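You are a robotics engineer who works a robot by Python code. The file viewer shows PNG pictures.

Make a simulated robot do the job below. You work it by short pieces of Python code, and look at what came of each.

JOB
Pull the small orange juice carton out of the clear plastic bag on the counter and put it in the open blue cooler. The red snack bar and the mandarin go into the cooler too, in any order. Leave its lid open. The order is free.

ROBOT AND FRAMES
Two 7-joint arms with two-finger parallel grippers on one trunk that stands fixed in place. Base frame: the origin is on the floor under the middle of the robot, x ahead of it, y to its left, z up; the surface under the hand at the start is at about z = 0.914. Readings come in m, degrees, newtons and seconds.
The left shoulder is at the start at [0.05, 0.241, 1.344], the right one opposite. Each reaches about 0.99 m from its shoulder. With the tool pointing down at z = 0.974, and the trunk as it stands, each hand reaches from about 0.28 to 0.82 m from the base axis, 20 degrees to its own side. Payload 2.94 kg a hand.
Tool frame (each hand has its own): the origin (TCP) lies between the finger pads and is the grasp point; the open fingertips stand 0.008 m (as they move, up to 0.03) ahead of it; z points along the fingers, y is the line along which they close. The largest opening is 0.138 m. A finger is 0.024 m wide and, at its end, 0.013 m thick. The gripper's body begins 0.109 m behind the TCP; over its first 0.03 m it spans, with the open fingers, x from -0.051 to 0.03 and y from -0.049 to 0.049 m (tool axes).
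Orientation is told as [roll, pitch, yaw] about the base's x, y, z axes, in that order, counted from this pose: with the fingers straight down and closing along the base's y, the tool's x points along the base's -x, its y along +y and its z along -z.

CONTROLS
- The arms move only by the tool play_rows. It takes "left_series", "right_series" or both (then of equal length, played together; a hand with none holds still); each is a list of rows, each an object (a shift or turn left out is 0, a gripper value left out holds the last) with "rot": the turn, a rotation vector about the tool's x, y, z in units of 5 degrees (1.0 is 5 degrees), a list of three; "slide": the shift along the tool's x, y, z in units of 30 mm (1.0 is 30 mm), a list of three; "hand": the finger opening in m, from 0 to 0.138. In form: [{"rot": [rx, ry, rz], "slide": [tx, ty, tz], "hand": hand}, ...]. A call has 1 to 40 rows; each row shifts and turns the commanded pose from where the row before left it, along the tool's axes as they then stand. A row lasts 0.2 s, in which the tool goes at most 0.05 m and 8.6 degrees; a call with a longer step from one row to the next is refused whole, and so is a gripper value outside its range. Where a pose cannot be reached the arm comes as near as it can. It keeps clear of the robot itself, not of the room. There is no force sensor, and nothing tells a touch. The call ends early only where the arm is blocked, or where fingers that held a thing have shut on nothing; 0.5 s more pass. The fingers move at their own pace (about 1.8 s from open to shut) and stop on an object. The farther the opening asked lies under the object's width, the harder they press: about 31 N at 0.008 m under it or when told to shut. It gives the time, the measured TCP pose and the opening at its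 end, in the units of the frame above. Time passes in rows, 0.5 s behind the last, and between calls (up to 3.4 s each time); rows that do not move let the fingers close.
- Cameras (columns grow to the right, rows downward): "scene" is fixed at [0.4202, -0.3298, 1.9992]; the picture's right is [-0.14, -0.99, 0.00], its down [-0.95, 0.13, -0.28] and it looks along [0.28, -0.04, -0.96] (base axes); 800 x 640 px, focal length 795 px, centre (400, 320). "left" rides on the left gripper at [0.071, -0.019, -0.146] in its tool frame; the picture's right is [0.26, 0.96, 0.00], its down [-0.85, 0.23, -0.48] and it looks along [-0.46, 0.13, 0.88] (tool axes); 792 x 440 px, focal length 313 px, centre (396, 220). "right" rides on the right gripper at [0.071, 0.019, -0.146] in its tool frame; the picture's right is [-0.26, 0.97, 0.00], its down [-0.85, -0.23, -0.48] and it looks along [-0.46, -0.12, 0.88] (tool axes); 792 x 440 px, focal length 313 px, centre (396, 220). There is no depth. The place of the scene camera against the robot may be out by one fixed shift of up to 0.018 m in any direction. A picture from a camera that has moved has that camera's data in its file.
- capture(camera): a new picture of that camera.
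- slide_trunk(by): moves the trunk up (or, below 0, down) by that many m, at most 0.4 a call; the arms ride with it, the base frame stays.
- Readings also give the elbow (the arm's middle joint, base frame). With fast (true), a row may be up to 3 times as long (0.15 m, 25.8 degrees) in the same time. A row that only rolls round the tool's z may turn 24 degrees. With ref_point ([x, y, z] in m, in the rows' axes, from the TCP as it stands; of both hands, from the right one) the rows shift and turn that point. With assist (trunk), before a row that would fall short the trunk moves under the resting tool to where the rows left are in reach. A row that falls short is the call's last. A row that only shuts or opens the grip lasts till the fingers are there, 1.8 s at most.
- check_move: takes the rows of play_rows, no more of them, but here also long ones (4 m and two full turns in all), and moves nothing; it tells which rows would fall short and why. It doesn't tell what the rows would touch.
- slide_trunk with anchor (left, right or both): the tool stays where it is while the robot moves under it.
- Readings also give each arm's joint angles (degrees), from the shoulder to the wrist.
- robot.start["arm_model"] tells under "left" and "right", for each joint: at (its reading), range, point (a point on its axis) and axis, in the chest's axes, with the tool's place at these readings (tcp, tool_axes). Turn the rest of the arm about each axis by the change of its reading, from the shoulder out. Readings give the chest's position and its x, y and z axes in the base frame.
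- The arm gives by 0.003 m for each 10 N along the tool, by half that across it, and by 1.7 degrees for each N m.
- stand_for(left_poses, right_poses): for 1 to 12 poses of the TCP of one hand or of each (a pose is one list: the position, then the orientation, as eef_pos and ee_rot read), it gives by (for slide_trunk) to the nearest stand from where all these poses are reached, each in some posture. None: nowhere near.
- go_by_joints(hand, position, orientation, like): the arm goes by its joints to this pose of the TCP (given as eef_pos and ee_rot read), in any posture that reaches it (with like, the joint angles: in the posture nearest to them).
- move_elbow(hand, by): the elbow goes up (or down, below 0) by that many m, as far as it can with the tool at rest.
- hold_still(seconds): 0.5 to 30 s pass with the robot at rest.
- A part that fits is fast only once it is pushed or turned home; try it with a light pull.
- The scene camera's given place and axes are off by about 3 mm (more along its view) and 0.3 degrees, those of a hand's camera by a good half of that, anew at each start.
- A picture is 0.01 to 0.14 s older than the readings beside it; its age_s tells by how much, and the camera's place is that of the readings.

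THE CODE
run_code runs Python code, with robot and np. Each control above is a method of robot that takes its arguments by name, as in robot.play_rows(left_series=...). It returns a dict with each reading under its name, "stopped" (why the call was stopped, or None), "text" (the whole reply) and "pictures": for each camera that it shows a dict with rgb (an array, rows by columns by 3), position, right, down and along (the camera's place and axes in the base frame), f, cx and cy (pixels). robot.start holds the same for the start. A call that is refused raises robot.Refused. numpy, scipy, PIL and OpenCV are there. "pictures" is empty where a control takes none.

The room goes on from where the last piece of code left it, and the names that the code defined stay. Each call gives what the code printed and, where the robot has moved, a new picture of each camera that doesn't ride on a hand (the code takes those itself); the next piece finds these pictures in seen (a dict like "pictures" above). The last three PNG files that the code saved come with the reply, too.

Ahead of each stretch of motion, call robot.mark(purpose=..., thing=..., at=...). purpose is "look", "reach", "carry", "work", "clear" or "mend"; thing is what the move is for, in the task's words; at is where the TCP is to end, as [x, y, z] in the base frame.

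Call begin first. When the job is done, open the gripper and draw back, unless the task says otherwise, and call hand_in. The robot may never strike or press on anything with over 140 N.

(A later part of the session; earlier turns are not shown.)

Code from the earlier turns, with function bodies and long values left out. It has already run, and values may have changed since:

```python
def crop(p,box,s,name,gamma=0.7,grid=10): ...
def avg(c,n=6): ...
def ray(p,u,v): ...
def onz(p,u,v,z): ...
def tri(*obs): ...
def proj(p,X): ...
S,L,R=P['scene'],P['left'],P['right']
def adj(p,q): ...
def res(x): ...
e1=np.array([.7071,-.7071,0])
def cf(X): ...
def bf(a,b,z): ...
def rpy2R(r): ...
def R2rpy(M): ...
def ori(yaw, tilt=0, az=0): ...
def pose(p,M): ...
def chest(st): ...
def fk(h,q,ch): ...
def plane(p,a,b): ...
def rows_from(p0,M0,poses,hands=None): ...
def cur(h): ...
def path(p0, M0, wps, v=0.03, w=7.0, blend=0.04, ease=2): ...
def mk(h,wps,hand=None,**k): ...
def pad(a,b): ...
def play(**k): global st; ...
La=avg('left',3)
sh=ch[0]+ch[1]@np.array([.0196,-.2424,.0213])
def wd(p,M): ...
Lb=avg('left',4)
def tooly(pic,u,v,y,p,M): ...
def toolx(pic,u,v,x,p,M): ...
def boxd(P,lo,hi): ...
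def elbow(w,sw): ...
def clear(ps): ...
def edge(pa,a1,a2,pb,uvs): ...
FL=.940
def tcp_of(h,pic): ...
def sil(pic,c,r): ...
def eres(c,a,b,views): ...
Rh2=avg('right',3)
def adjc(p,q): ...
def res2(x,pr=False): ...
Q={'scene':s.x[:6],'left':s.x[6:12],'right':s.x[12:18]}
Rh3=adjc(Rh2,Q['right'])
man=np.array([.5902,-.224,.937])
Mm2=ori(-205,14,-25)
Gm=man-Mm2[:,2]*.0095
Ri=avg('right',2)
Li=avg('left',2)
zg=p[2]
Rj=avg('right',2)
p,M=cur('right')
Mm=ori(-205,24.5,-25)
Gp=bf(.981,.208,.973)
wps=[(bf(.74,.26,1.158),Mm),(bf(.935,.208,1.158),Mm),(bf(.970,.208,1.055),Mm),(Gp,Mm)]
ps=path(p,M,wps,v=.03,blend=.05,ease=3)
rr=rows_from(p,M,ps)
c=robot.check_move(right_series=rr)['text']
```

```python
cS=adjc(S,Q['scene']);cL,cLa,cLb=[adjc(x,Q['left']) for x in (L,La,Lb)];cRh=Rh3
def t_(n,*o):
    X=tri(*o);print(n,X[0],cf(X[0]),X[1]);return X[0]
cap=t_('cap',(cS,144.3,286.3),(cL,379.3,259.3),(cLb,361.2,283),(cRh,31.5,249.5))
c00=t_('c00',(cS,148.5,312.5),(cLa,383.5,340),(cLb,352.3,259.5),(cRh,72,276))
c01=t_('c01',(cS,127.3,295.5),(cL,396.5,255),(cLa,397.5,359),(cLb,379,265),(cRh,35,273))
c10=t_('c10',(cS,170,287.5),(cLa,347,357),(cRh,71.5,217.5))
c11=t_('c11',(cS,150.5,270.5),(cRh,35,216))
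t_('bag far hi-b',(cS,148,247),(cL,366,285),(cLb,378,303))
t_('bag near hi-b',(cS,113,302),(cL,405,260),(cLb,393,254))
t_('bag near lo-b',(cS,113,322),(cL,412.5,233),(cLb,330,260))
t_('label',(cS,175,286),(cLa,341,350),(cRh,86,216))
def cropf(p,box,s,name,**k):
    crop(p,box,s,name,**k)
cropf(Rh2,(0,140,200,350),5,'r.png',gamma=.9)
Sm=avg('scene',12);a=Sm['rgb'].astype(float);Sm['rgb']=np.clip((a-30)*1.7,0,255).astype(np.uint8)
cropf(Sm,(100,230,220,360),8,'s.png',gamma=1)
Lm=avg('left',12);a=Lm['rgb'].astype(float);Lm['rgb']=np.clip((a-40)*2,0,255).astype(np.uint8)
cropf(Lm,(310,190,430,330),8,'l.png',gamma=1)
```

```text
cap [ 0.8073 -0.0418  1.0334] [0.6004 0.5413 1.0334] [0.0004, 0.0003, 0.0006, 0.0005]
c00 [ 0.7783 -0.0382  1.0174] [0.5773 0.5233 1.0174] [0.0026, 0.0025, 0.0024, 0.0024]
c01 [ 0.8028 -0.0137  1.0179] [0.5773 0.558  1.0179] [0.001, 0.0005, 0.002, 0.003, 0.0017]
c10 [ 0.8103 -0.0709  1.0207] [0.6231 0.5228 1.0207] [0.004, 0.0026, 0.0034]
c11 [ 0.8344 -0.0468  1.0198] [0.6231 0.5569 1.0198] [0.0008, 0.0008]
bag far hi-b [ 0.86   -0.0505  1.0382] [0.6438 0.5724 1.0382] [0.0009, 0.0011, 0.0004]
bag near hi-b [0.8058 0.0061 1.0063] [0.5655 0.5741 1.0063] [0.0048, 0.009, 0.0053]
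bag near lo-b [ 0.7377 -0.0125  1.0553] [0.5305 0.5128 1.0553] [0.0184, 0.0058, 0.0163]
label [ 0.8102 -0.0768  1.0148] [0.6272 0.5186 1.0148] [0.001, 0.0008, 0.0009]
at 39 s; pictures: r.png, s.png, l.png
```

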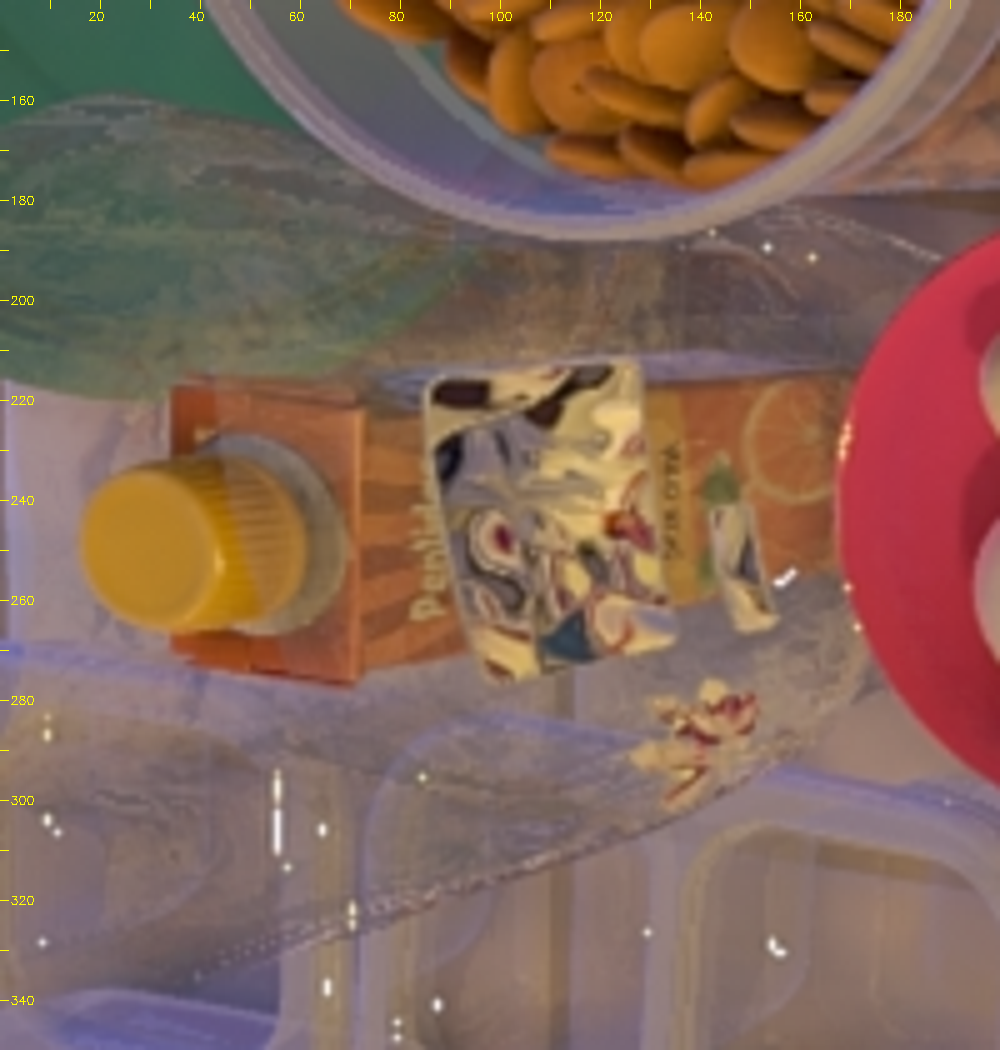

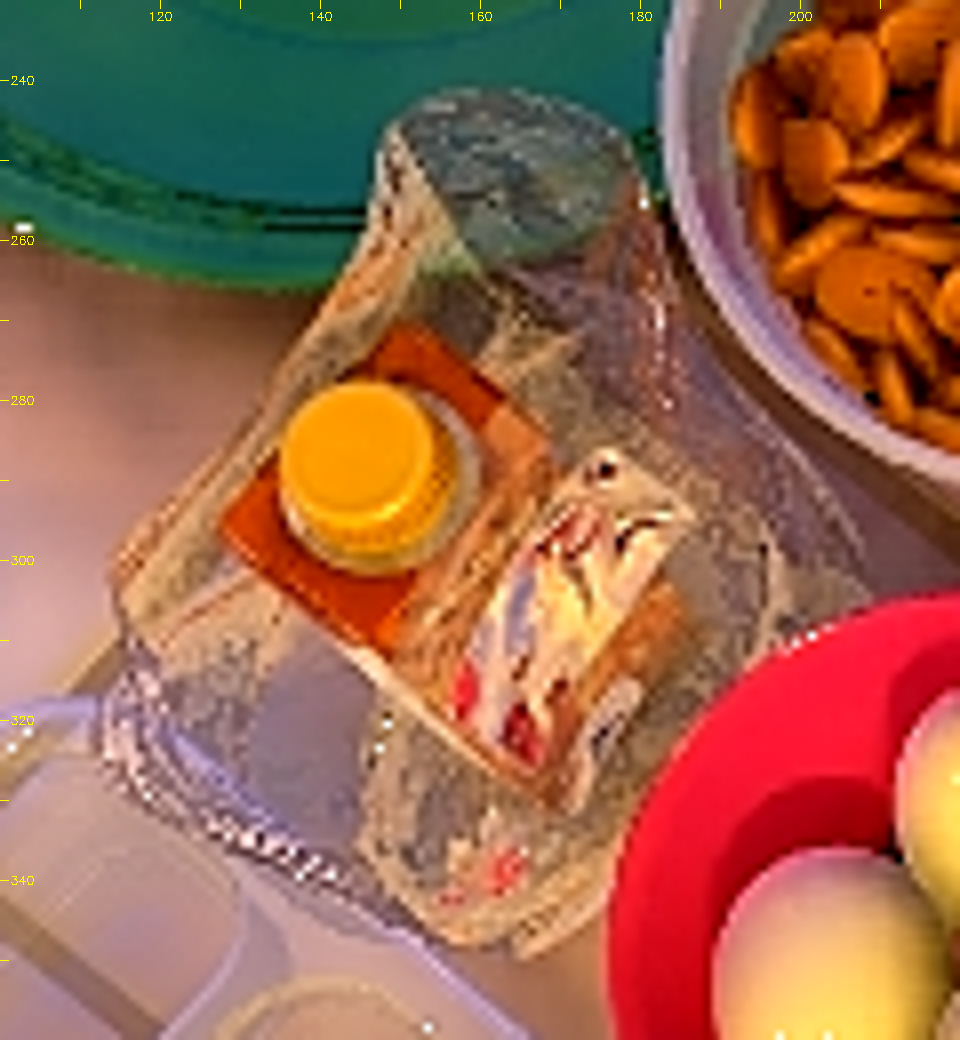

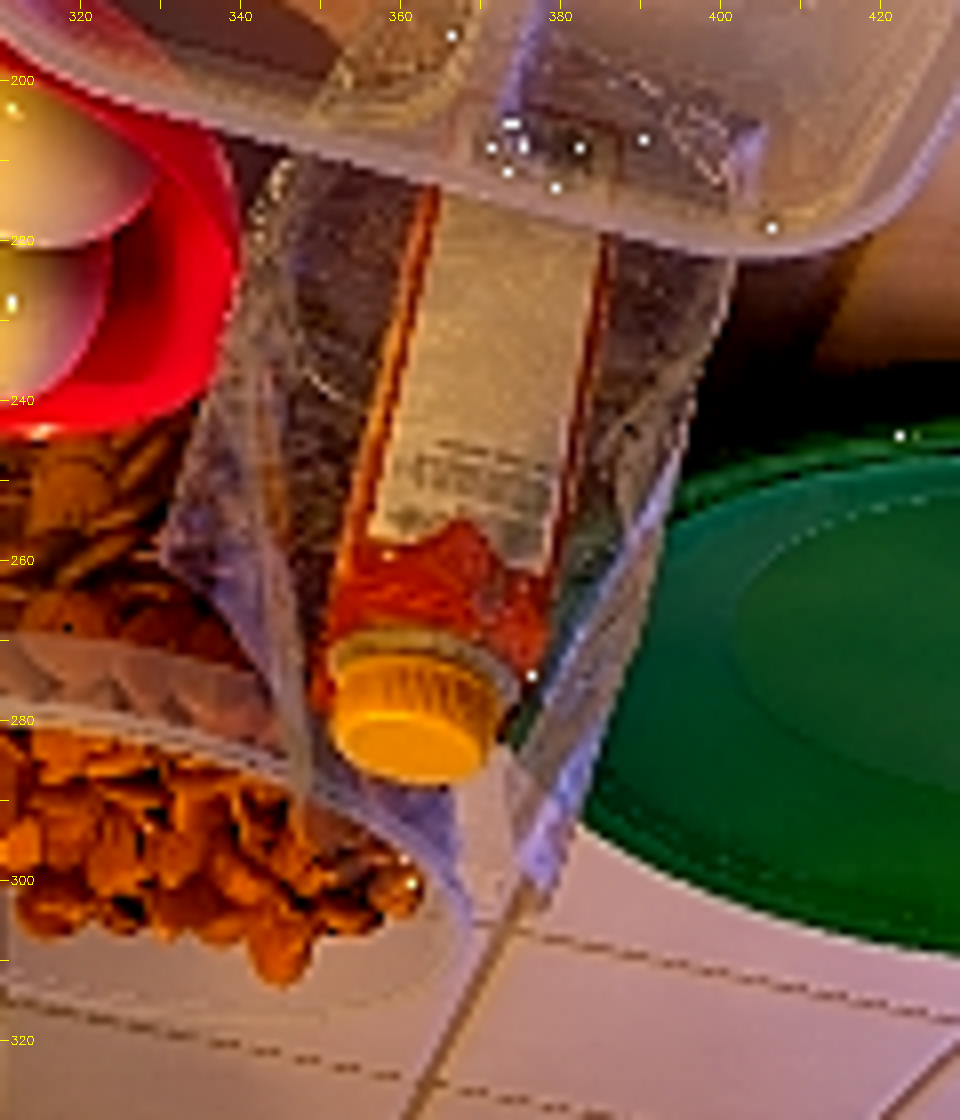

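```python
def clear(ps):
    for sw in(-20,0,20):
        m=[]
        for p,M in ps:
            w=p-.257*M[:,2];e=elbow(w,sw);o=np.cross(M[:,2],w-e);o/=np.linalg.norm(o)
            Pp=np.array([cf(e+(w-e)*t+o*np.interp(t,[0,.33,1],[0,.014,.07])) for t in np.linspace(0,1,20)])
            m.append([boxd(Pp,(.655,-2,1.39),(2,-.09,3)).min()-.045,boxd(Pp,(.968,-2,0),(2,-.023,3)).min()-.045,-np.linalg.norm(w-sh)])
        print(sw,'free to cabinet, wall; -reach',np.min(m,0))
p,M=cur('right')
Mk=ori(-135,24,45)
Hk=bf(.6,.53,1.105)
wps=[(bf(.972,.206,1.05),Mm),(bf(.935,.215,1.155),Mm),(bf(.76,.385,1.15),ori(-170,24,10)),(Hk,Mk)]
ps=path(p,M,wps,v=.032,blend=.05,ease=3);clear(ps);print(np.array([cf(q[0]) for q in ps]))
hands=[None]*len(ps);k=next(i for i,q in enumerate(ps) if q[0][2]>1.14);hands[k]=.058
rr=rows_from(p,M,ps,hands)
c=robot.check_move(right_series=rr)['text'];print(c)
if c.startswith('every'):
    robot.mark(purpose='clear',thing='mandarin',at=[float(v) for v in p])
    st=robot.play_rows(right_series=[{'hand':.078}]);print(st['right_opening'])
    robot.mark(purpose='reach',thing='orange juice carton',at=[float(v) for v in bf(.6,.53,1.04)])
    play(right_series=rr);print(Hk)
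    Rl=avg('right',8);crop(Rl,(260,80,560,340),5,'r.png',gamma=.9)
    Ll=avg('left',6);crop(Ll,(280,190,450,360),6,'l.png',gamma=.9)
```

```text
-20 free to cabinet, wall; -reach [ 0.1129  0.0978 -0.7266]
0 free to cabinet, wall; -reach [ 0.0899  0.0981 -0.7266]
20 free to cabinet, wall; -reach [ 0.0748  0.0982 -0.7266]
[[0.98   0.2046 0.9808]
 [0.9782 0.2049 0.9963]
 [0.9754 0.2054 1.0195]
 [0.9698 0.2066 1.0499]
 [0.9615 0.2086 1.0796]
 [0.9512 0.211  1.1089]
 [0.9389 0.2167 1.1332]
 [0.9229 0.2284 1.1482]
 [0.9031 0.246  1.1539]
 [0.8809 0.2676 1.1535]
 [0.8585 0.2893 1.1528]
 [0.8362 0.3109 1.1522]
 [0.8139 0.3326 1.1515]
 [0.7916 0.3543 1.1509]
 [0.7692 0.3757 1.149 ]
 [0.7467 0.3968 1.1454]
 [0.7242 0.4174 1.1399]
 [0.7016 0.4379 1.1336]
 [0.679  0.4584 1.1272]
 [0.6564 0.4788 1.1209]
 [0.6339 0.4993 1.1145]
 [0.6169 0.5146 1.1098]
 [0.6056 0.5249 1.1066]
 [0.6    0.53   1.105 ]]
every row is in reach
0.0777
time: 45.3
left_eef_pos: [0.6201, 0.1304, 1.1091]
left_ee_rot: [-0.2, -24.8, -44.8]
left_opening: 0.1381
left_joint angles: [90.4, 65.2, -46.9, 114.7, 97.4, -88.1, 27.5]
left_elbow: [0.3684, 0.4856, 1.1982]
right_eef_pos: [0.8021, -0.0494, 1.1059]
right_ee_rot: [-0.5, 23.8, -135.4]
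right_opening: 0.0578
right_joint angles: [102.6, 34.6, -53.3, 39.3, -93.1, 88.5, -17.4]
right_elbow: [0.4564, -0.2956, 1.2143]
right joints allow a turn about the tool's z of: [190.0, -150.0]
trunk travel left (down, up): [-0.291, 0.443]
chest position: [0.0457, -0.0004, 1.1221]
chest axes: [[0.9918, 0.0, -0.1282], [0.0, 1.0, -0.0002], [0.1282, 0.0002, 0.9918]]
[ 0.799  -0.0495  1.105 ]
at 45 s; pictures: scene, r.png, l.png
```

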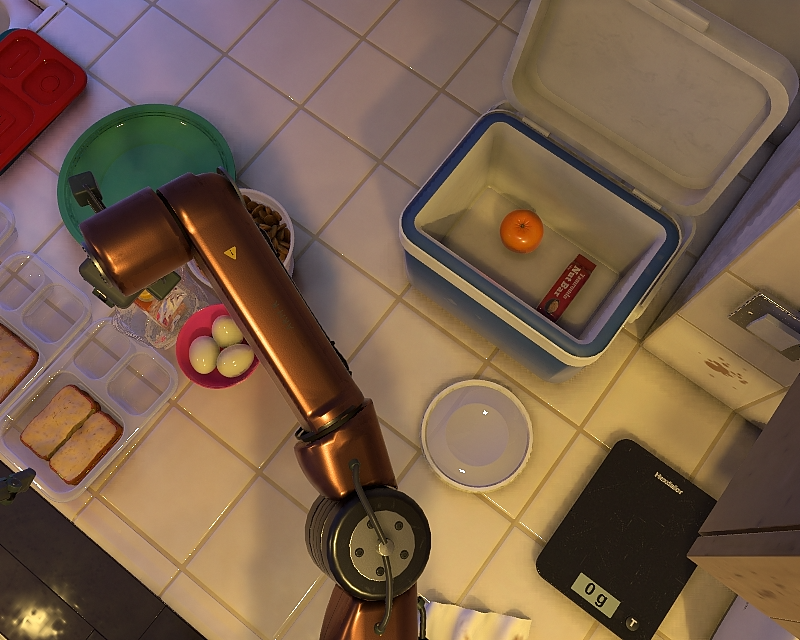

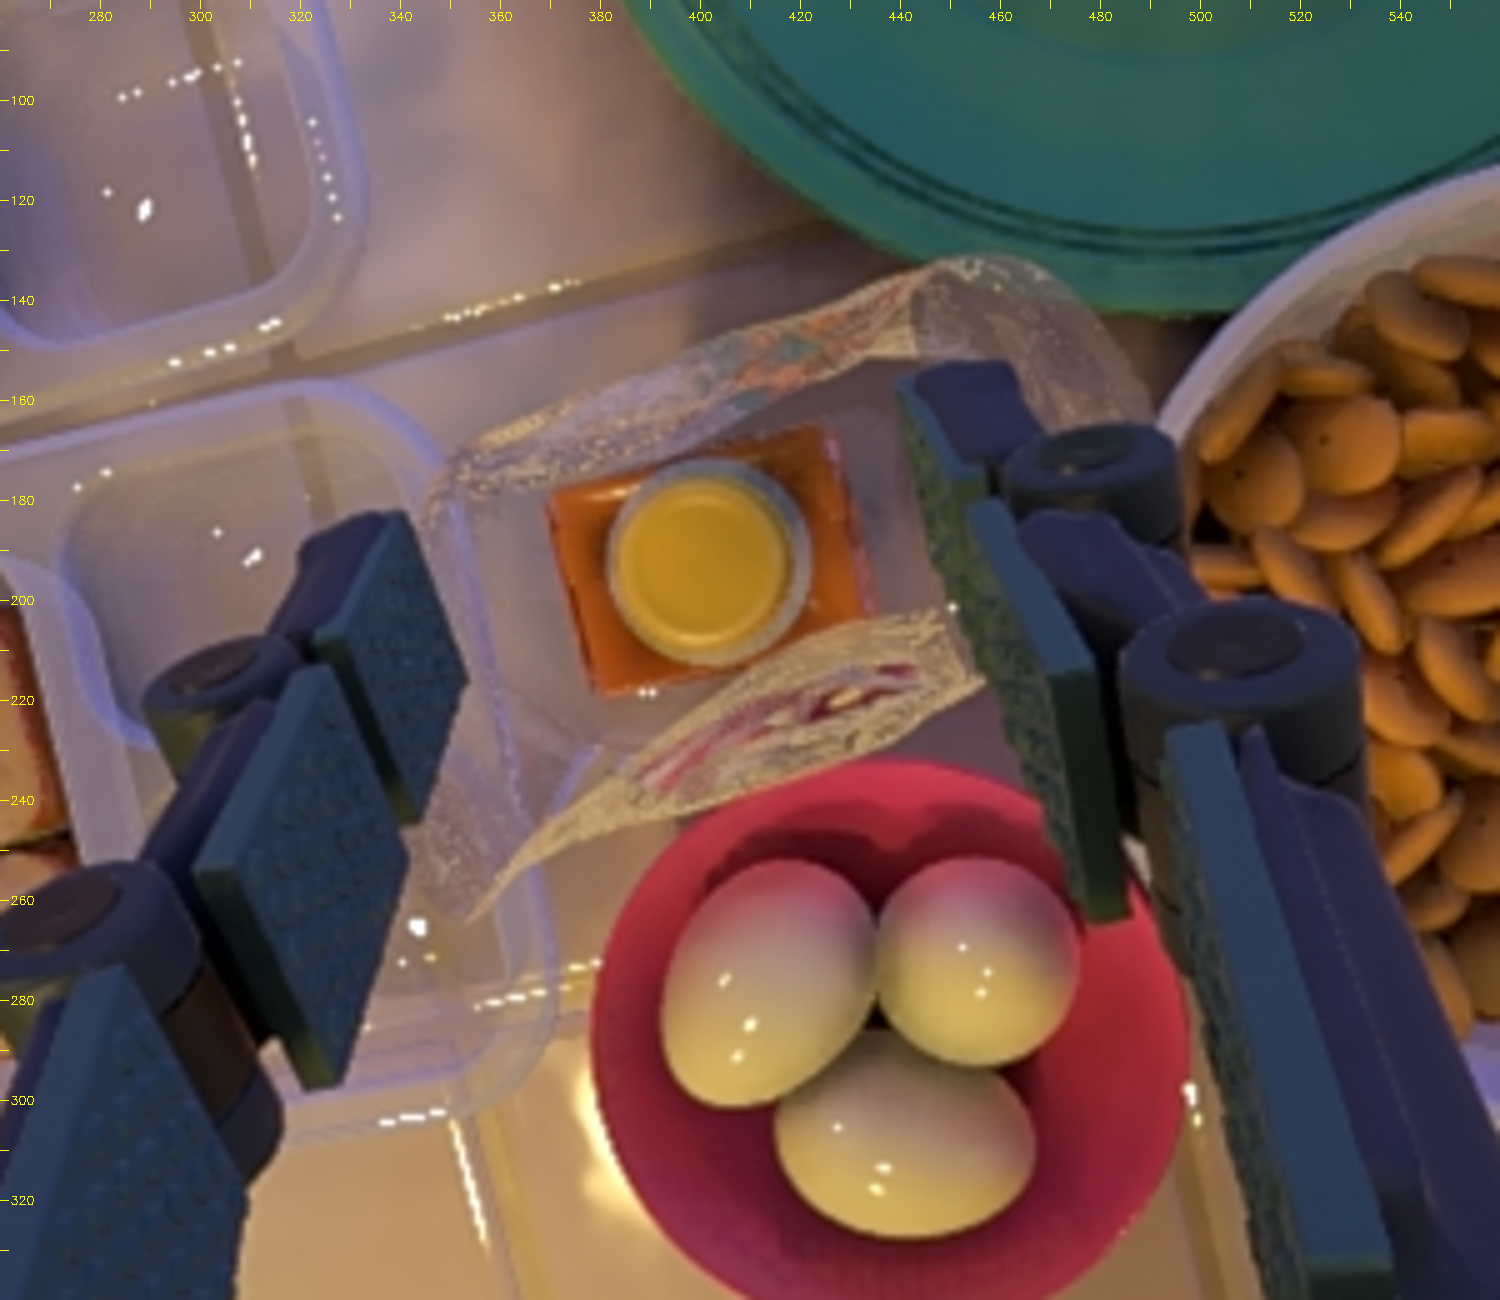

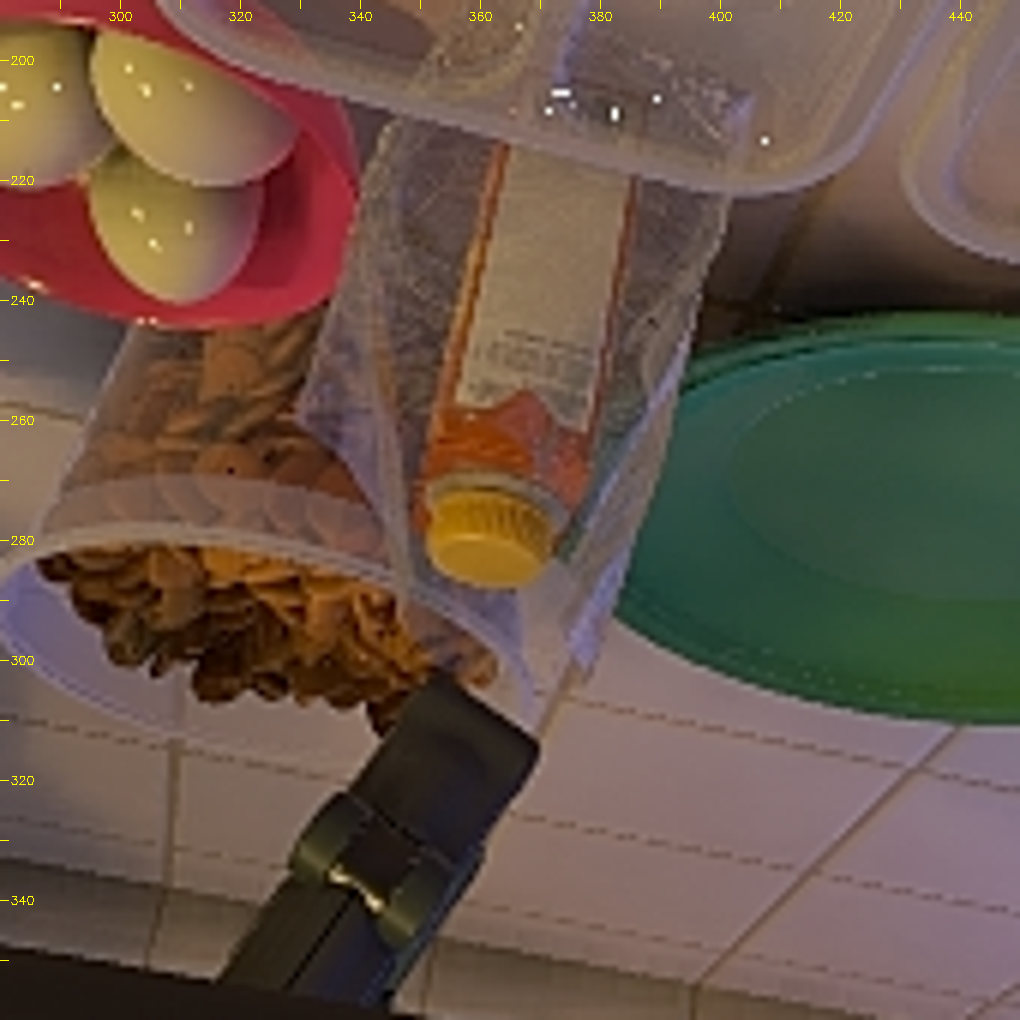

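```python
cR=adjc(Rl,Q['right']);cLl=adjc(Ll,Q['left'])
print('cap',cf(onz(cR,400.3,192.3,1.0334)),np.linalg.norm(onz(cR,383.3,192,1.03)-onz(cR,418,192,1.03)))
print('corners',[cf(onz(cR,u,v,1.019)) for u,v in [(370,178.5),(425,165),(434,205),(379.5,219)]])
for z in (1.02,1.04):
    print(z,'low rim',[cf(onz(cR,u,v,z))[:2] for u,v in [(354,264),(380,235),(400,219),(420,207),(450,201)]])
    print(z,'high rim',[cf(onz(cR,u,v,z))[:2] for u,v in [(347,180),(375,175),(400,166),(432,152),(443,134),(400,151)]])
    print(z,'ends',[cf(onz(cR,u,v,z))[:2] for u,v in [(343,205),(342,250),(489,160),(465,133),(443,151)]])
print(edge(cR,(400,219),(420,207),cS,[(150,308),(155,297),(161,282)]))
print(edge(cR,(400,219),(420,207),cRh,[(43,235),(52,265)]))
print(edge(cR,(354,264),(400,219),cLl,[(330,260),(340,271),(347,282)]))
t_('corner',(cR,354,264),(cLl,330,260))
p,M=cur('right')
# fingertips seen by the left camera
for u,v in [(353,302),(370,314)]:
    o,d=ray(cLl,u,v);X=o+d*((cf(p)[0]-.029-.011)-o@e1)/(d@e1);print('tip',cf(X),M.T@(X-p))
print(cf(p),cf(tcp_of('right',Rl)[0]))
print([cf(p+M@tooly(cR,u,v,-.029,p,M)) for u,v in [(340,182.5),(353.5,216)]])
```

```text
cap [0.5999 0.5391 1.0334] 0.026384229794992
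corners [array([0.5777, 0.5559, 1.019 ]), array([0.6224, 0.5551, 1.019 ]), array([0.6218, 0.5232, 1.019 ]), array([0.5769, 0.5227, 1.019 ])]
1.02 low rim [array([0.5472, 0.4919]), array([0.5743, 0.5101]), array([0.5932, 0.5189]), array([0.6109, 0.5243]), array([0.6346, 0.5233])]
1.02 high rim [array([0.5594, 0.5594]), array([0.5824, 0.5575]), array([0.6034, 0.5593]), array([0.63  , 0.5633]), array([0.6412, 0.5743]), array([0.6062, 0.5705])]
1.02 ends [array([0.5509, 0.5409]), array([0.5404, 0.5054]), array([0.67  , 0.5464]), array([0.6573, 0.5706]), array([0.6382, 0.5618])]
1.04 low rim [array([0.5533, 0.4954]), array([0.5782, 0.5122]), array([0.5956, 0.5203]), array([0.6119, 0.5253]), array([0.6337, 0.5243])]
1.04 high rim [array([0.5646, 0.5575]), array([0.5858, 0.5558]), array([0.605 , 0.5574]), array([0.6294, 0.5611]), array([0.6398, 0.5711]), array([0.6076, 0.5677])]
1.04 ends [array([0.5568, 0.5404]), array([0.5471, 0.5079]), array([0.6662, 0.5455]), array([0.6545, 0.5678]), array([0.637 , 0.5597])]
[array([0.5828, 0.5161, 1.0328]), array([0.5977, 0.5207, 1.0335]), array([0.6173, 0.5268, 1.0367])]
[array([0.6144, 0.526 , 1.0369]), array([0.5925, 0.5192, 1.0363])]
[array([0.5554, 0.4966, 1.036 ]), array([0.5793, 0.5107, 1.0353]), array([0.5994, 0.5225, 1.0385])]
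corner [ 0.7414 -0.0401  1.0376] [0.5526 0.4959 1.0376] [0.0009, 0.0009]
tip [0.5621 0.5332 1.0778] [-0.0107 -0.0398  0.0264]
tip [0.5621 0.5544 1.0874] [ 0.0126 -0.0399  0.0261]
[0.6021 0.5322 1.1059] [0.6018 0.5285 1.1063]
[array([0.573 , 0.5524, 1.0895]), array([0.5729, 0.5315, 1.0789])]
at 45 s; pictures: none, as the robot has not moved
```

```python
pc,Mc_=tcp_of('right',Rl)
tl=toolx(cR,340,182.5,.0142,pc,Mc_);tr=toolx(cR,439.5,156.5,.0142,pc,Mc_);print(tl,tr)
mid=cf(pc+Mc_@((tl+tr)/2));print(mid)
da=.5998-mid[0];print(da);assert abs(da)<.004
p,M=cur('right')
Mk=ori(-135,23,45)
Gk=bf(cf(p)[0]+da,cf(p)[1]-.0002,1.032)
robot.mark(purpose='reach',thing='orange juice carton',at=[float(v) for v in Gk])
play(right_series=mk('right',[(Gk,Mk)],hand=.054,v=.013));print(Gk)
Rm_=avg('right',6);crop(Rm_,(240,60,580,360),4,'r.png',gamma=.8)
Lm_=avg('left',6);crop(Lm_,(280,190,450,360),6,'l.png',gamma=.8)
```

```text
[ 0.0142 -0.0292  0.0273] [0.0142 0.03   0.0273]
[0.602  0.5525 1.087 ]
-0.002236872668499812
time: 47.4
left_eef_pos: [0.6202, 0.1303, 1.1091]
left_ee_rot: [-0.2, -24.8, -44.8]
left_opening: 0.1381
left_joint angles: [90.6, 65.2, -46.8, 114.7, 97.5, -88.2, 27.5]
left_elbow: [0.3685, 0.4839, 1.2047]
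right_eef_pos: [0.8012, -0.049, 1.0324]
right_ee_rot: [0.0, 23.3, -135.3]
right_opening: 0.0536
right_joint angles: [95.5, 35.3, -52.9, 46.6, -95.9, 84.1, -14.5]
right_elbow: [0.4571, -0.3126, 1.1703]
right joints allow a turn about the tool's z of: [190.0, -150.0]
trunk travel left (down, up): [-0.291, 0.443]
chest position: [0.0465, 0.001, 1.1203]
chest axes: [[0.9916, 0.0, -0.1292], [0.0, 1.0, -0.0001], [0.1292, 0.0001, 0.9916]]
[ 0.8004 -0.048   1.032 ]
at 48 s; pictures: scene, r.png, l.png
```

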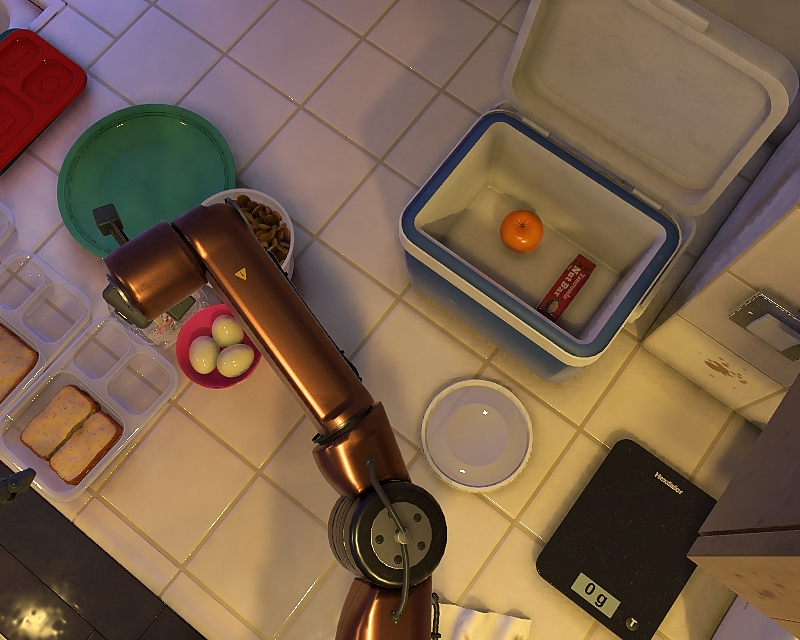

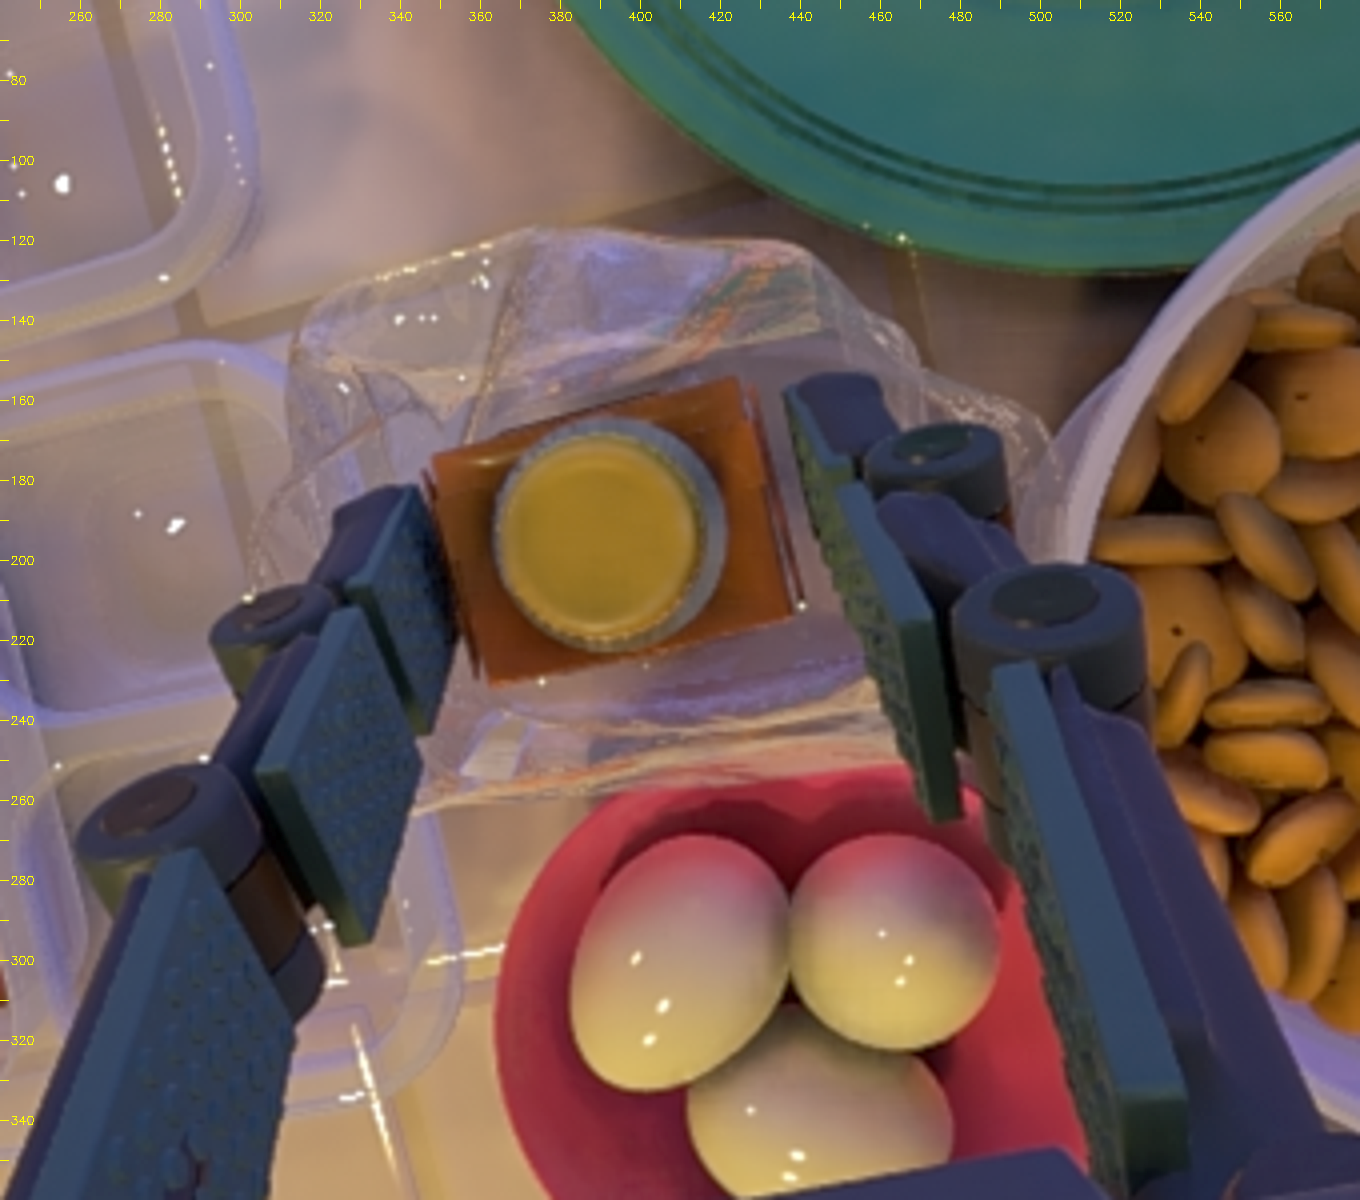

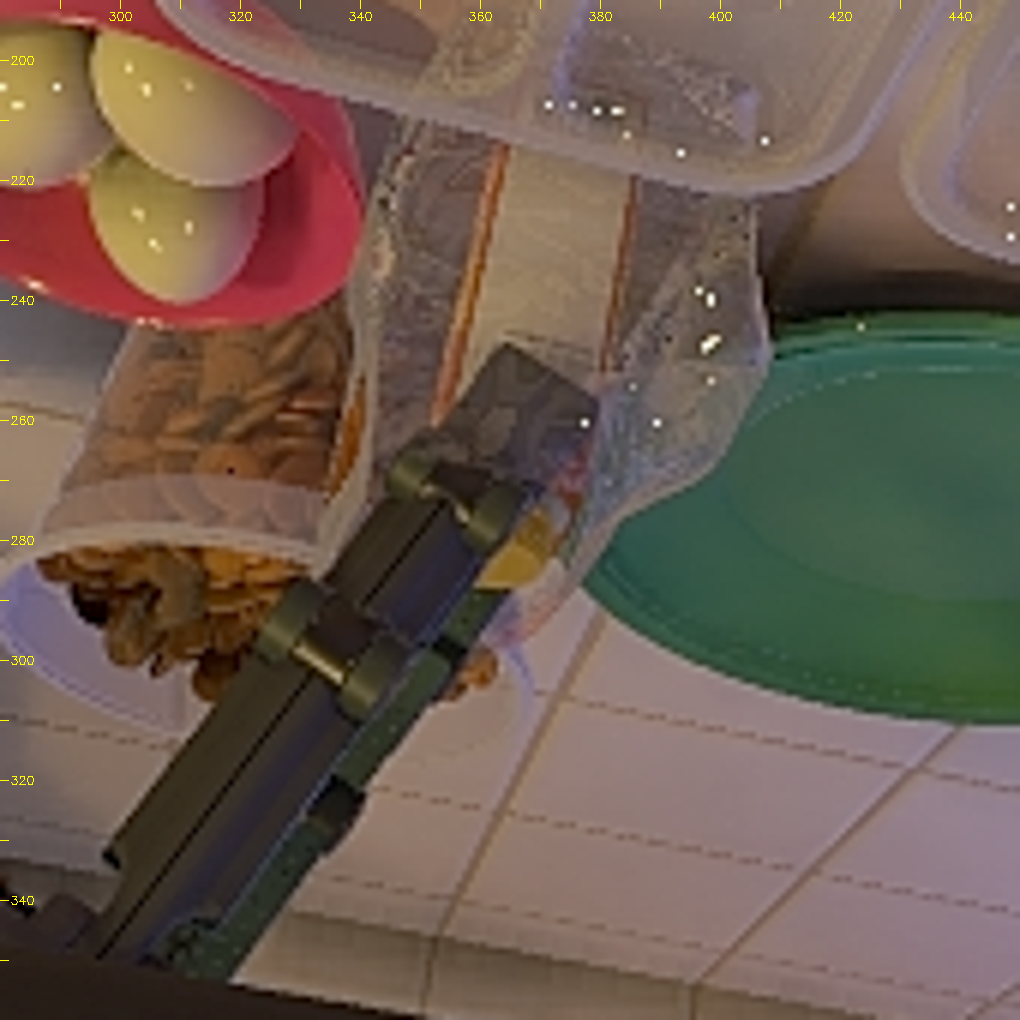

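```python
st=robot.play_rows(right_series=[{'hand':.033},{}]);print(st['right_opening'],st['right_eef_pos'])
Rn0=avg('right',2)
assert .038<st['right_opening']<.051
p,M=cur('right');pk=p.copy()
robot.mark(purpose='work',thing='orange juice carton',at=[float(v) for v in p+[0,0,.15]])
play(right_series=mk('right',[(p+[0,0,.055],M)],v=.014))
Rn=avg('right',6);crop(Rn,(240,60,580,360),4,'r.png',gamma=.8)
Ln=avg('left',6);crop(Ln,(280,170,450,360),6,'l.png',gamma=.8)
```

```text
0.0459 [0.8008, -0.0492, 1.0321]
time: 51.1
left_eef_pos: [0.6217, 0.1308, 1.1083]
left_ee_rot: [-0.2, -24.8, -44.8]
left_opening: 0.1381
left_joint angles: [90.6, 65.2, -46.8, 114.7, 97.5, -88.2, 27.5]
left_elbow: [0.3709, 0.4838, 1.2009]
right_eef_pos: [0.8, -0.0484, 1.0894]
right_ee_rot: [0.2, 22.9, -135.1]
right_opening: 0.0459
right_joint angles: [101.1, 34.5, -52.7, 41.6, -94.9, 88.4, -16.2]
right_elbow: [0.458, -0.2994, 1.2048]
right joints allow a turn about the tool's z of: [190.0, -150.0]
trunk travel left (down, up): [-0.291, 0.443]
chest position: [0.0467, 0.001, 1.1203]
chest axes: [[0.9916, 0.0, -0.1294], [0.0, 1.0, -0.0001], [0.1294, 0.0001, 0.9916]]
at 51 s; pictures: scene, r.png, l.png
```

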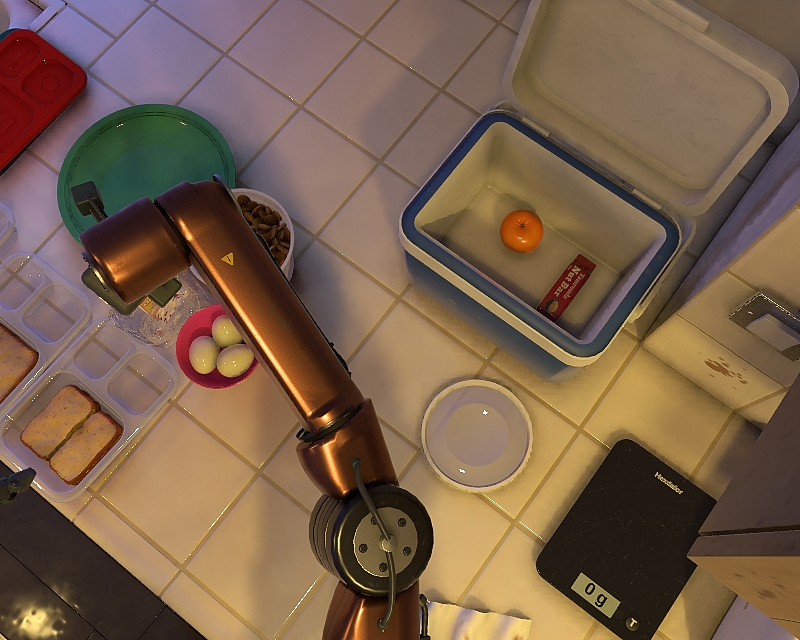

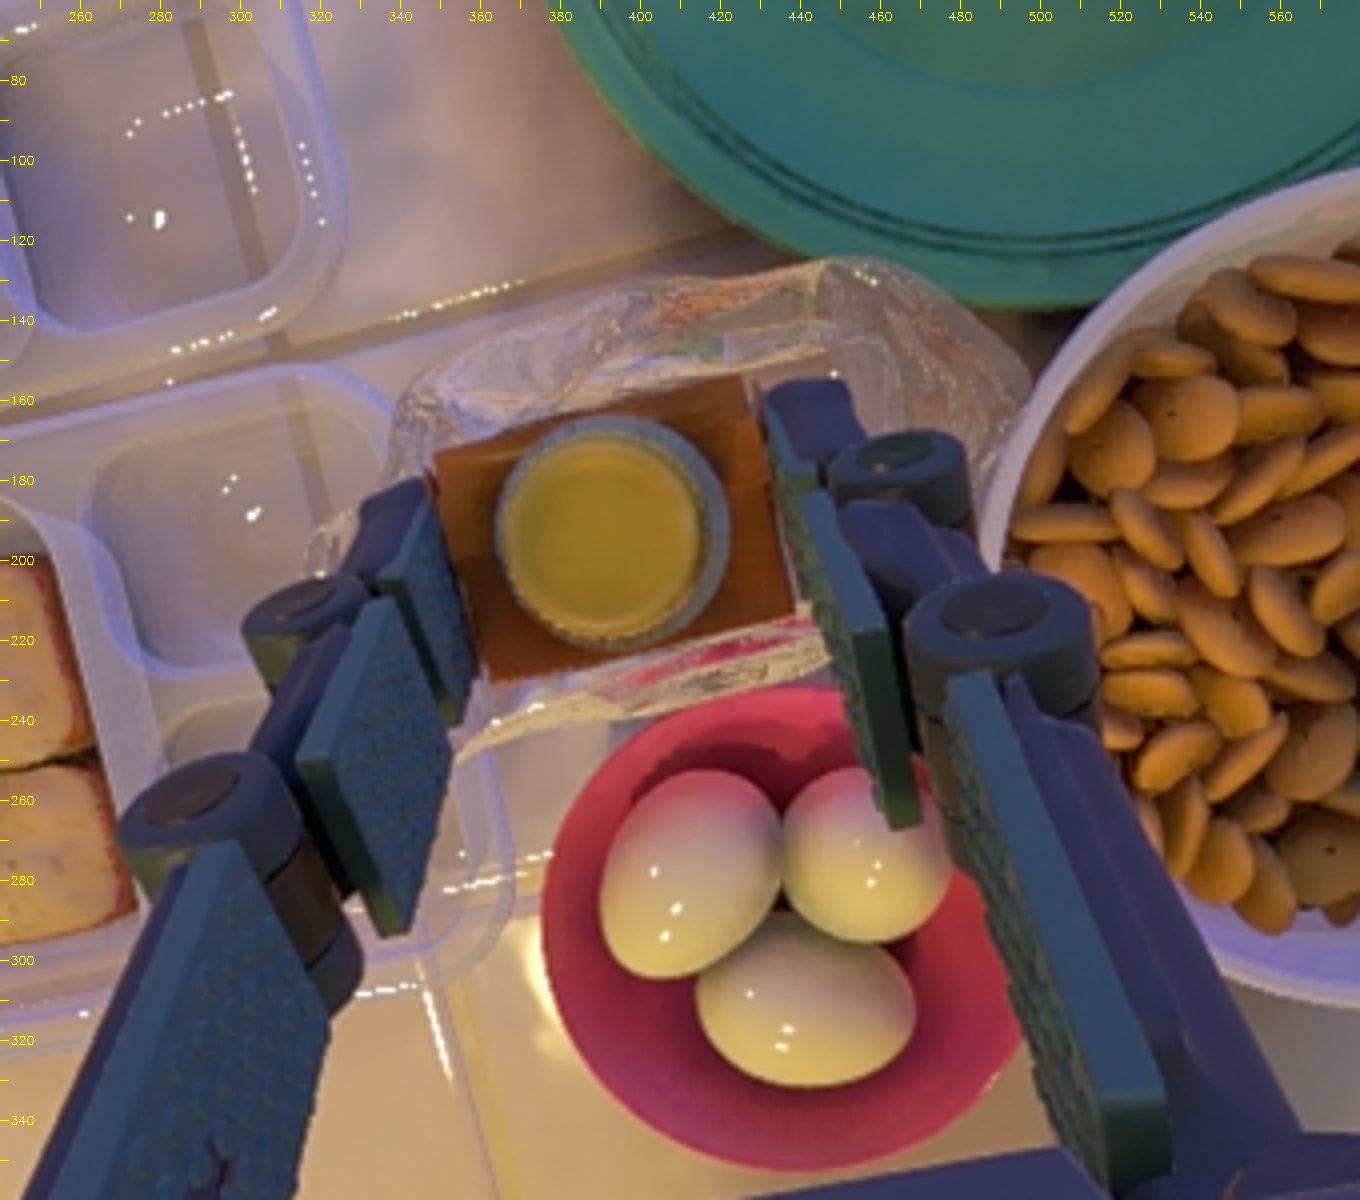

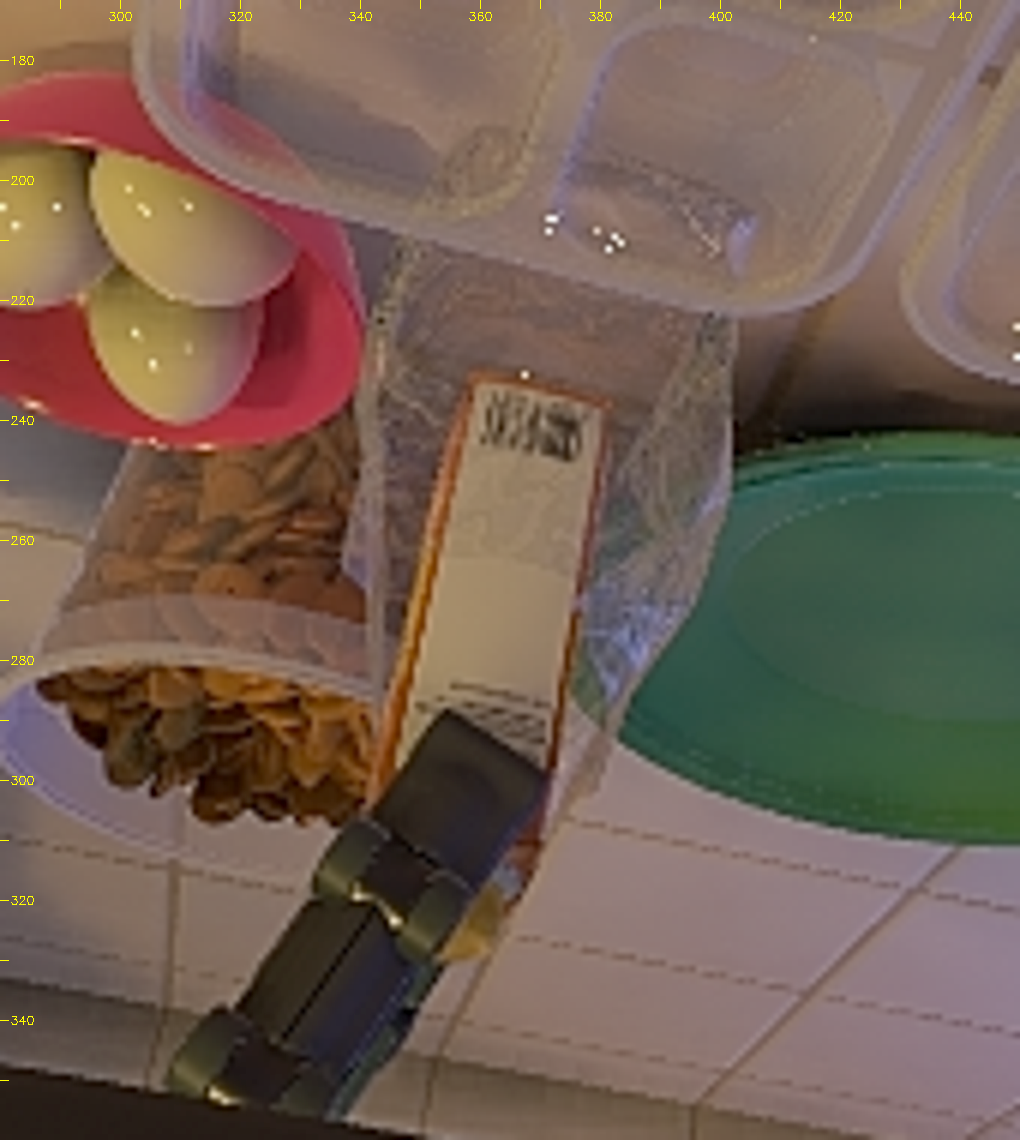

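```python
p,M=cur('right')
rr=mk('right',[(bf(.6,.529,1.18),Mk)],v=.02)
c=robot.check_move(right_series=rr)['text'];print(c)
if c.startswith('every'):
    play(right_series=rr)
    Lo=avg('left',4);crop(Lo,(260,170,470,400),5,'l.png',gamma=.8)
print('mandarin',cf(onz(cS,521.5,231,.963)),'bar',cf(onz(cS,567,289,.95)))
p,M=cur('right');Mp=ori(-212,23,-32)
Pk=bf(.911,.188,pk[2]+FL-.914-.001)
wps=[(bf(.765,.365,1.228),ori(-172,23,8)),(bf(.903,.185,1.232),Mp),(Pk,Mp)]
ps=path(p,M,wps,v=.027,blend=.03,ease=3);clear(ps);print(np.array([cf(q[0]) for q in ps]))
rr=rows_from(p,M,ps);print(robot.check_move(right_series=rr)['text'])
```

```text
every row is in reach
time: 53.1
left_eef_pos: [0.6215, 0.1308, 1.1084]
left_ee_rot: [-0.3, -24.8, -44.9]
left_opening: 0.1381
left_joint angles: [90.6, 65.2, -46.8, 114.7, 97.5, -88.2, 27.5]
left_elbow: [0.3709, 0.4838, 1.2009]
right_eef_pos: [0.7974, -0.0517, 1.1793]
right_ee_rot: [-0.2, 23.1, -134.7]
right_opening: 0.0459
right_joint angles: [111.2, 31.4, -52.5, 27.0, -93.5, 94.3, -23.1]
right_elbow: [0.4456, -0.2596, 1.2621]
right joints allow a turn about the tool's z of: [190.0, -150.0]
trunk travel left (down, up): [-0.291, 0.443]
chest position: [0.0466, 0.001, 1.1203]
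chest axes: [[0.9916, 0.0, -0.1293], [0.0, 1.0, -0.0002], [0.1293, 0.0002, 0.9916]]
mandarin [0.9898 0.2059 0.963 ] bar [0.9617 0.1066 0.95  ]
-20 free to cabinet, wall; -reach [ 0.0733  0.1315 -0.7245]
0 free to cabinet, wall; -reach [ 0.0552  0.1321 -0.7245]
20 free to cabinet, wall; -reach [ 0.0421  0.132  -0.7245]
[[0.605  0.5227 1.1807]
 [0.6143 0.5136 1.1834]
 [0.6282 0.4999 1.1875]
 [0.6467 0.4816 1.193 ]
 [0.6652 0.4633 1.1985]
 [0.6838 0.4451 1.204 ]
 [0.7023 0.4268 1.2095]
 [0.7208 0.4085 1.2149]
 [0.7394 0.3903 1.2204]
 [0.7576 0.3717 1.2253]
 [0.7748 0.3518 1.228 ]
 [0.7911 0.3309 1.2288]
 [0.8073 0.3098 1.2292]
 [0.8235 0.2887 1.2297]
 [0.8397 0.2676 1.2302]
 [0.8558 0.2465 1.2306]
 [0.872  0.2254 1.2311]
 [0.888  0.2045 1.2313]
 [0.8995 0.1902 1.2232]
 [0.9043 0.1855 1.2032]
 [0.9055 0.1859 1.1766]
 [0.9067 0.1864 1.1501]
 [0.9079 0.1869 1.1235]
 [0.9092 0.1873 1.0969]
 [0.9101 0.1877 1.077 ]
 [0.9107 0.1879 1.0637]
 [0.911  0.188  1.0571]]
every row is in reach
at 54 s; pictures: scene, l.png
```

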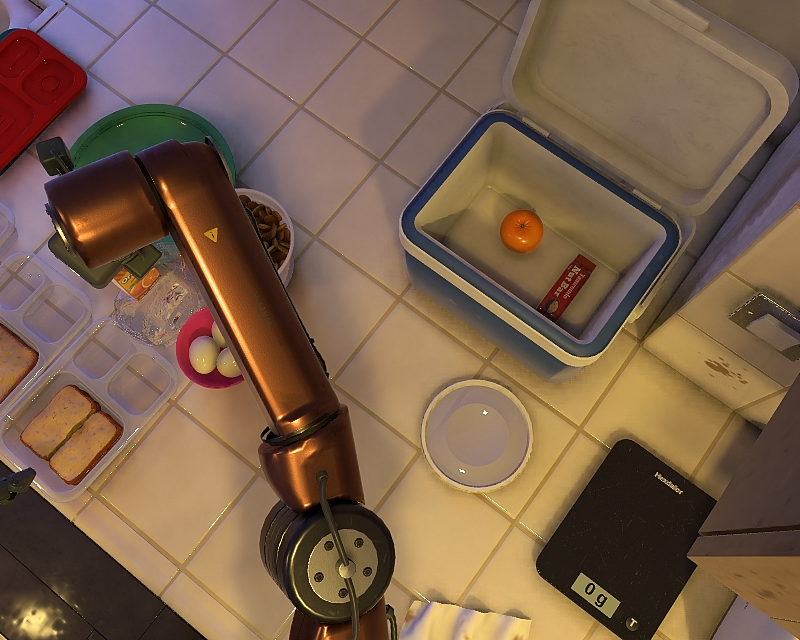

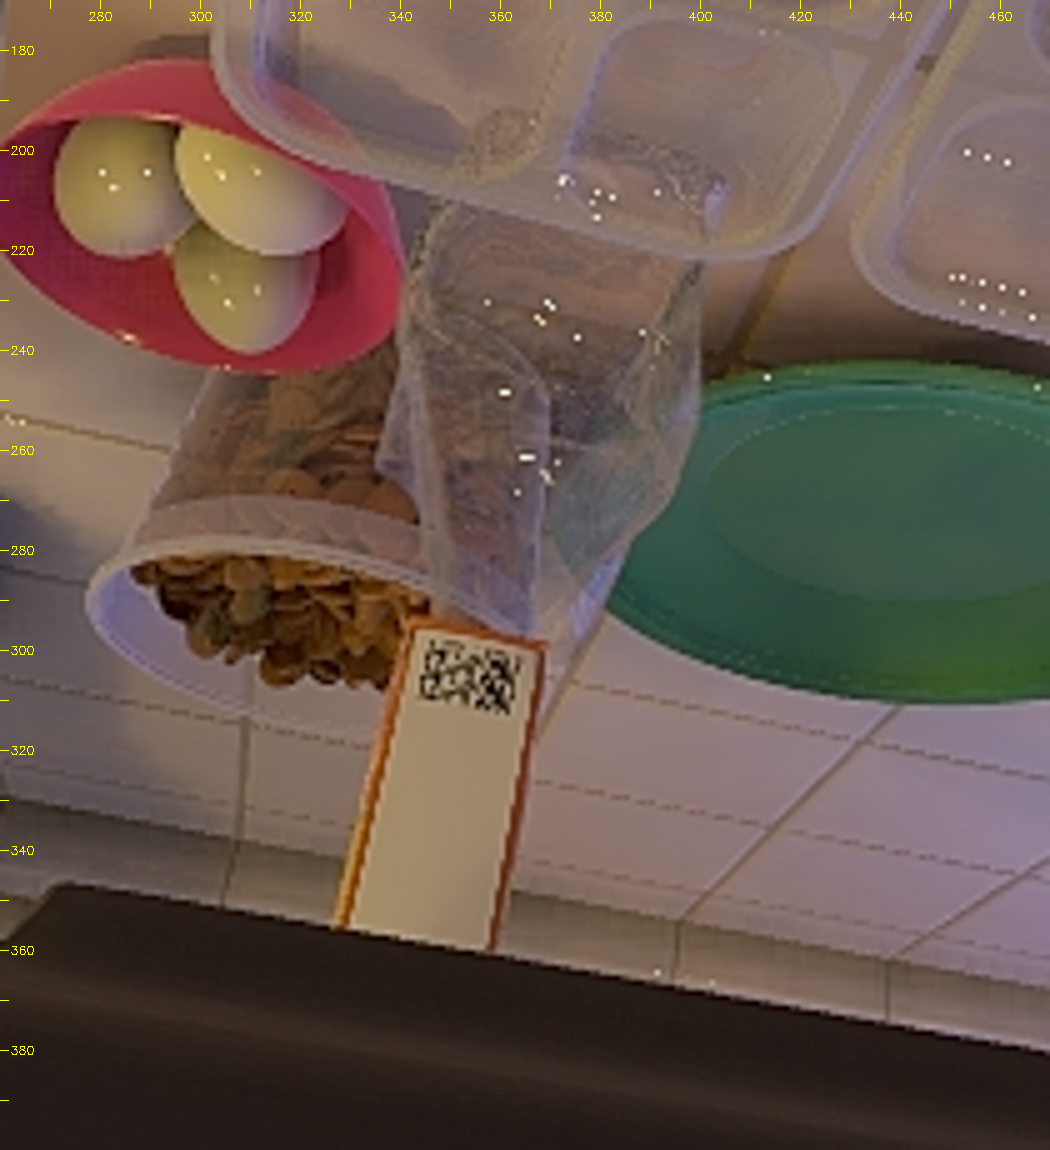

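```python
cLo=adjc(Lo,Q['left']);B=[]
for u,v in [(341.5,293.5),(369.5,298.5),(327.5,355),(358.7,360)]:
    o,d=ray(cLo,u,v);B.append(cf(o+d*((cf(p)[0]-.023)-o@e1)/(d@e1)))
print(B);drop=p[2]-(B[0][2]+B[1][2])/2;print('bottom under TCP',drop)
assert .11<drop<.123
Pk=bf(.911,.188,FL+drop)
wps=[(bf(.765,.365,1.228),ori(-172,23,8)),(bf(.903,.185,1.232),Mp),(Pk,Mp)]
rr=mk('right',wps,v=.027,blend=.03,ease=4)
robot.mark(purpose='carry',thing='orange juice carton',at=[float(v) for v in Pk])
play(right_series=rr);print(Pk)
Rp=avg('right',4);crop(Rp,(0,0,792,440),2,'r.png',grid=20);print(tcp_of('right',Rp)[0])
```

```text
[array([0.5774, 0.5187, 1.0642]), array([0.5774, 0.5524, 1.0633]), array([0.5774, 0.519 , 1.1334]), array([0.5774, 0.5522, 1.1328])]
bottom under TCP 0.11554847481169594
time: 59.8
left_eef_pos: [0.6212, 0.1306, 1.1088]
left_ee_rot: [-0.3, -24.8, -44.9]
left_opening: 0.1381
left_joint angles: [90.5, 65.2, -46.8, 114.7, 97.5, -88.1, 27.5]
left_elbow: [0.3689, 0.4856, 1.2024]
right_eef_pos: [0.7773, -0.5103, 1.0584]
right_ee_rot: [-0.1, 23.4, 148.0]
right_opening: 0.0459
right_joint angles: [91.1, 68.4, -58.7, 49.5, -105.7, 87.9, 32.0]
right_elbow: [0.3568, -0.4975, 1.2056]
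right joints allow a turn about the tool's z of: [140.0, -200.0]
trunk travel left (down, up): [-0.291, 0.443]
chest position: [0.0468, 0.0003, 1.1204]
chest axes: [[0.9917, -0.0001, -0.1283], [0.0001, 1.0, 0.0], [0.1283, 0.0, 0.9917]]
[ 0.7771 -0.5112  1.0555]
[ 0.7752 -0.5099  1.0578]
at 60 s; pictures: scene, r.png
```

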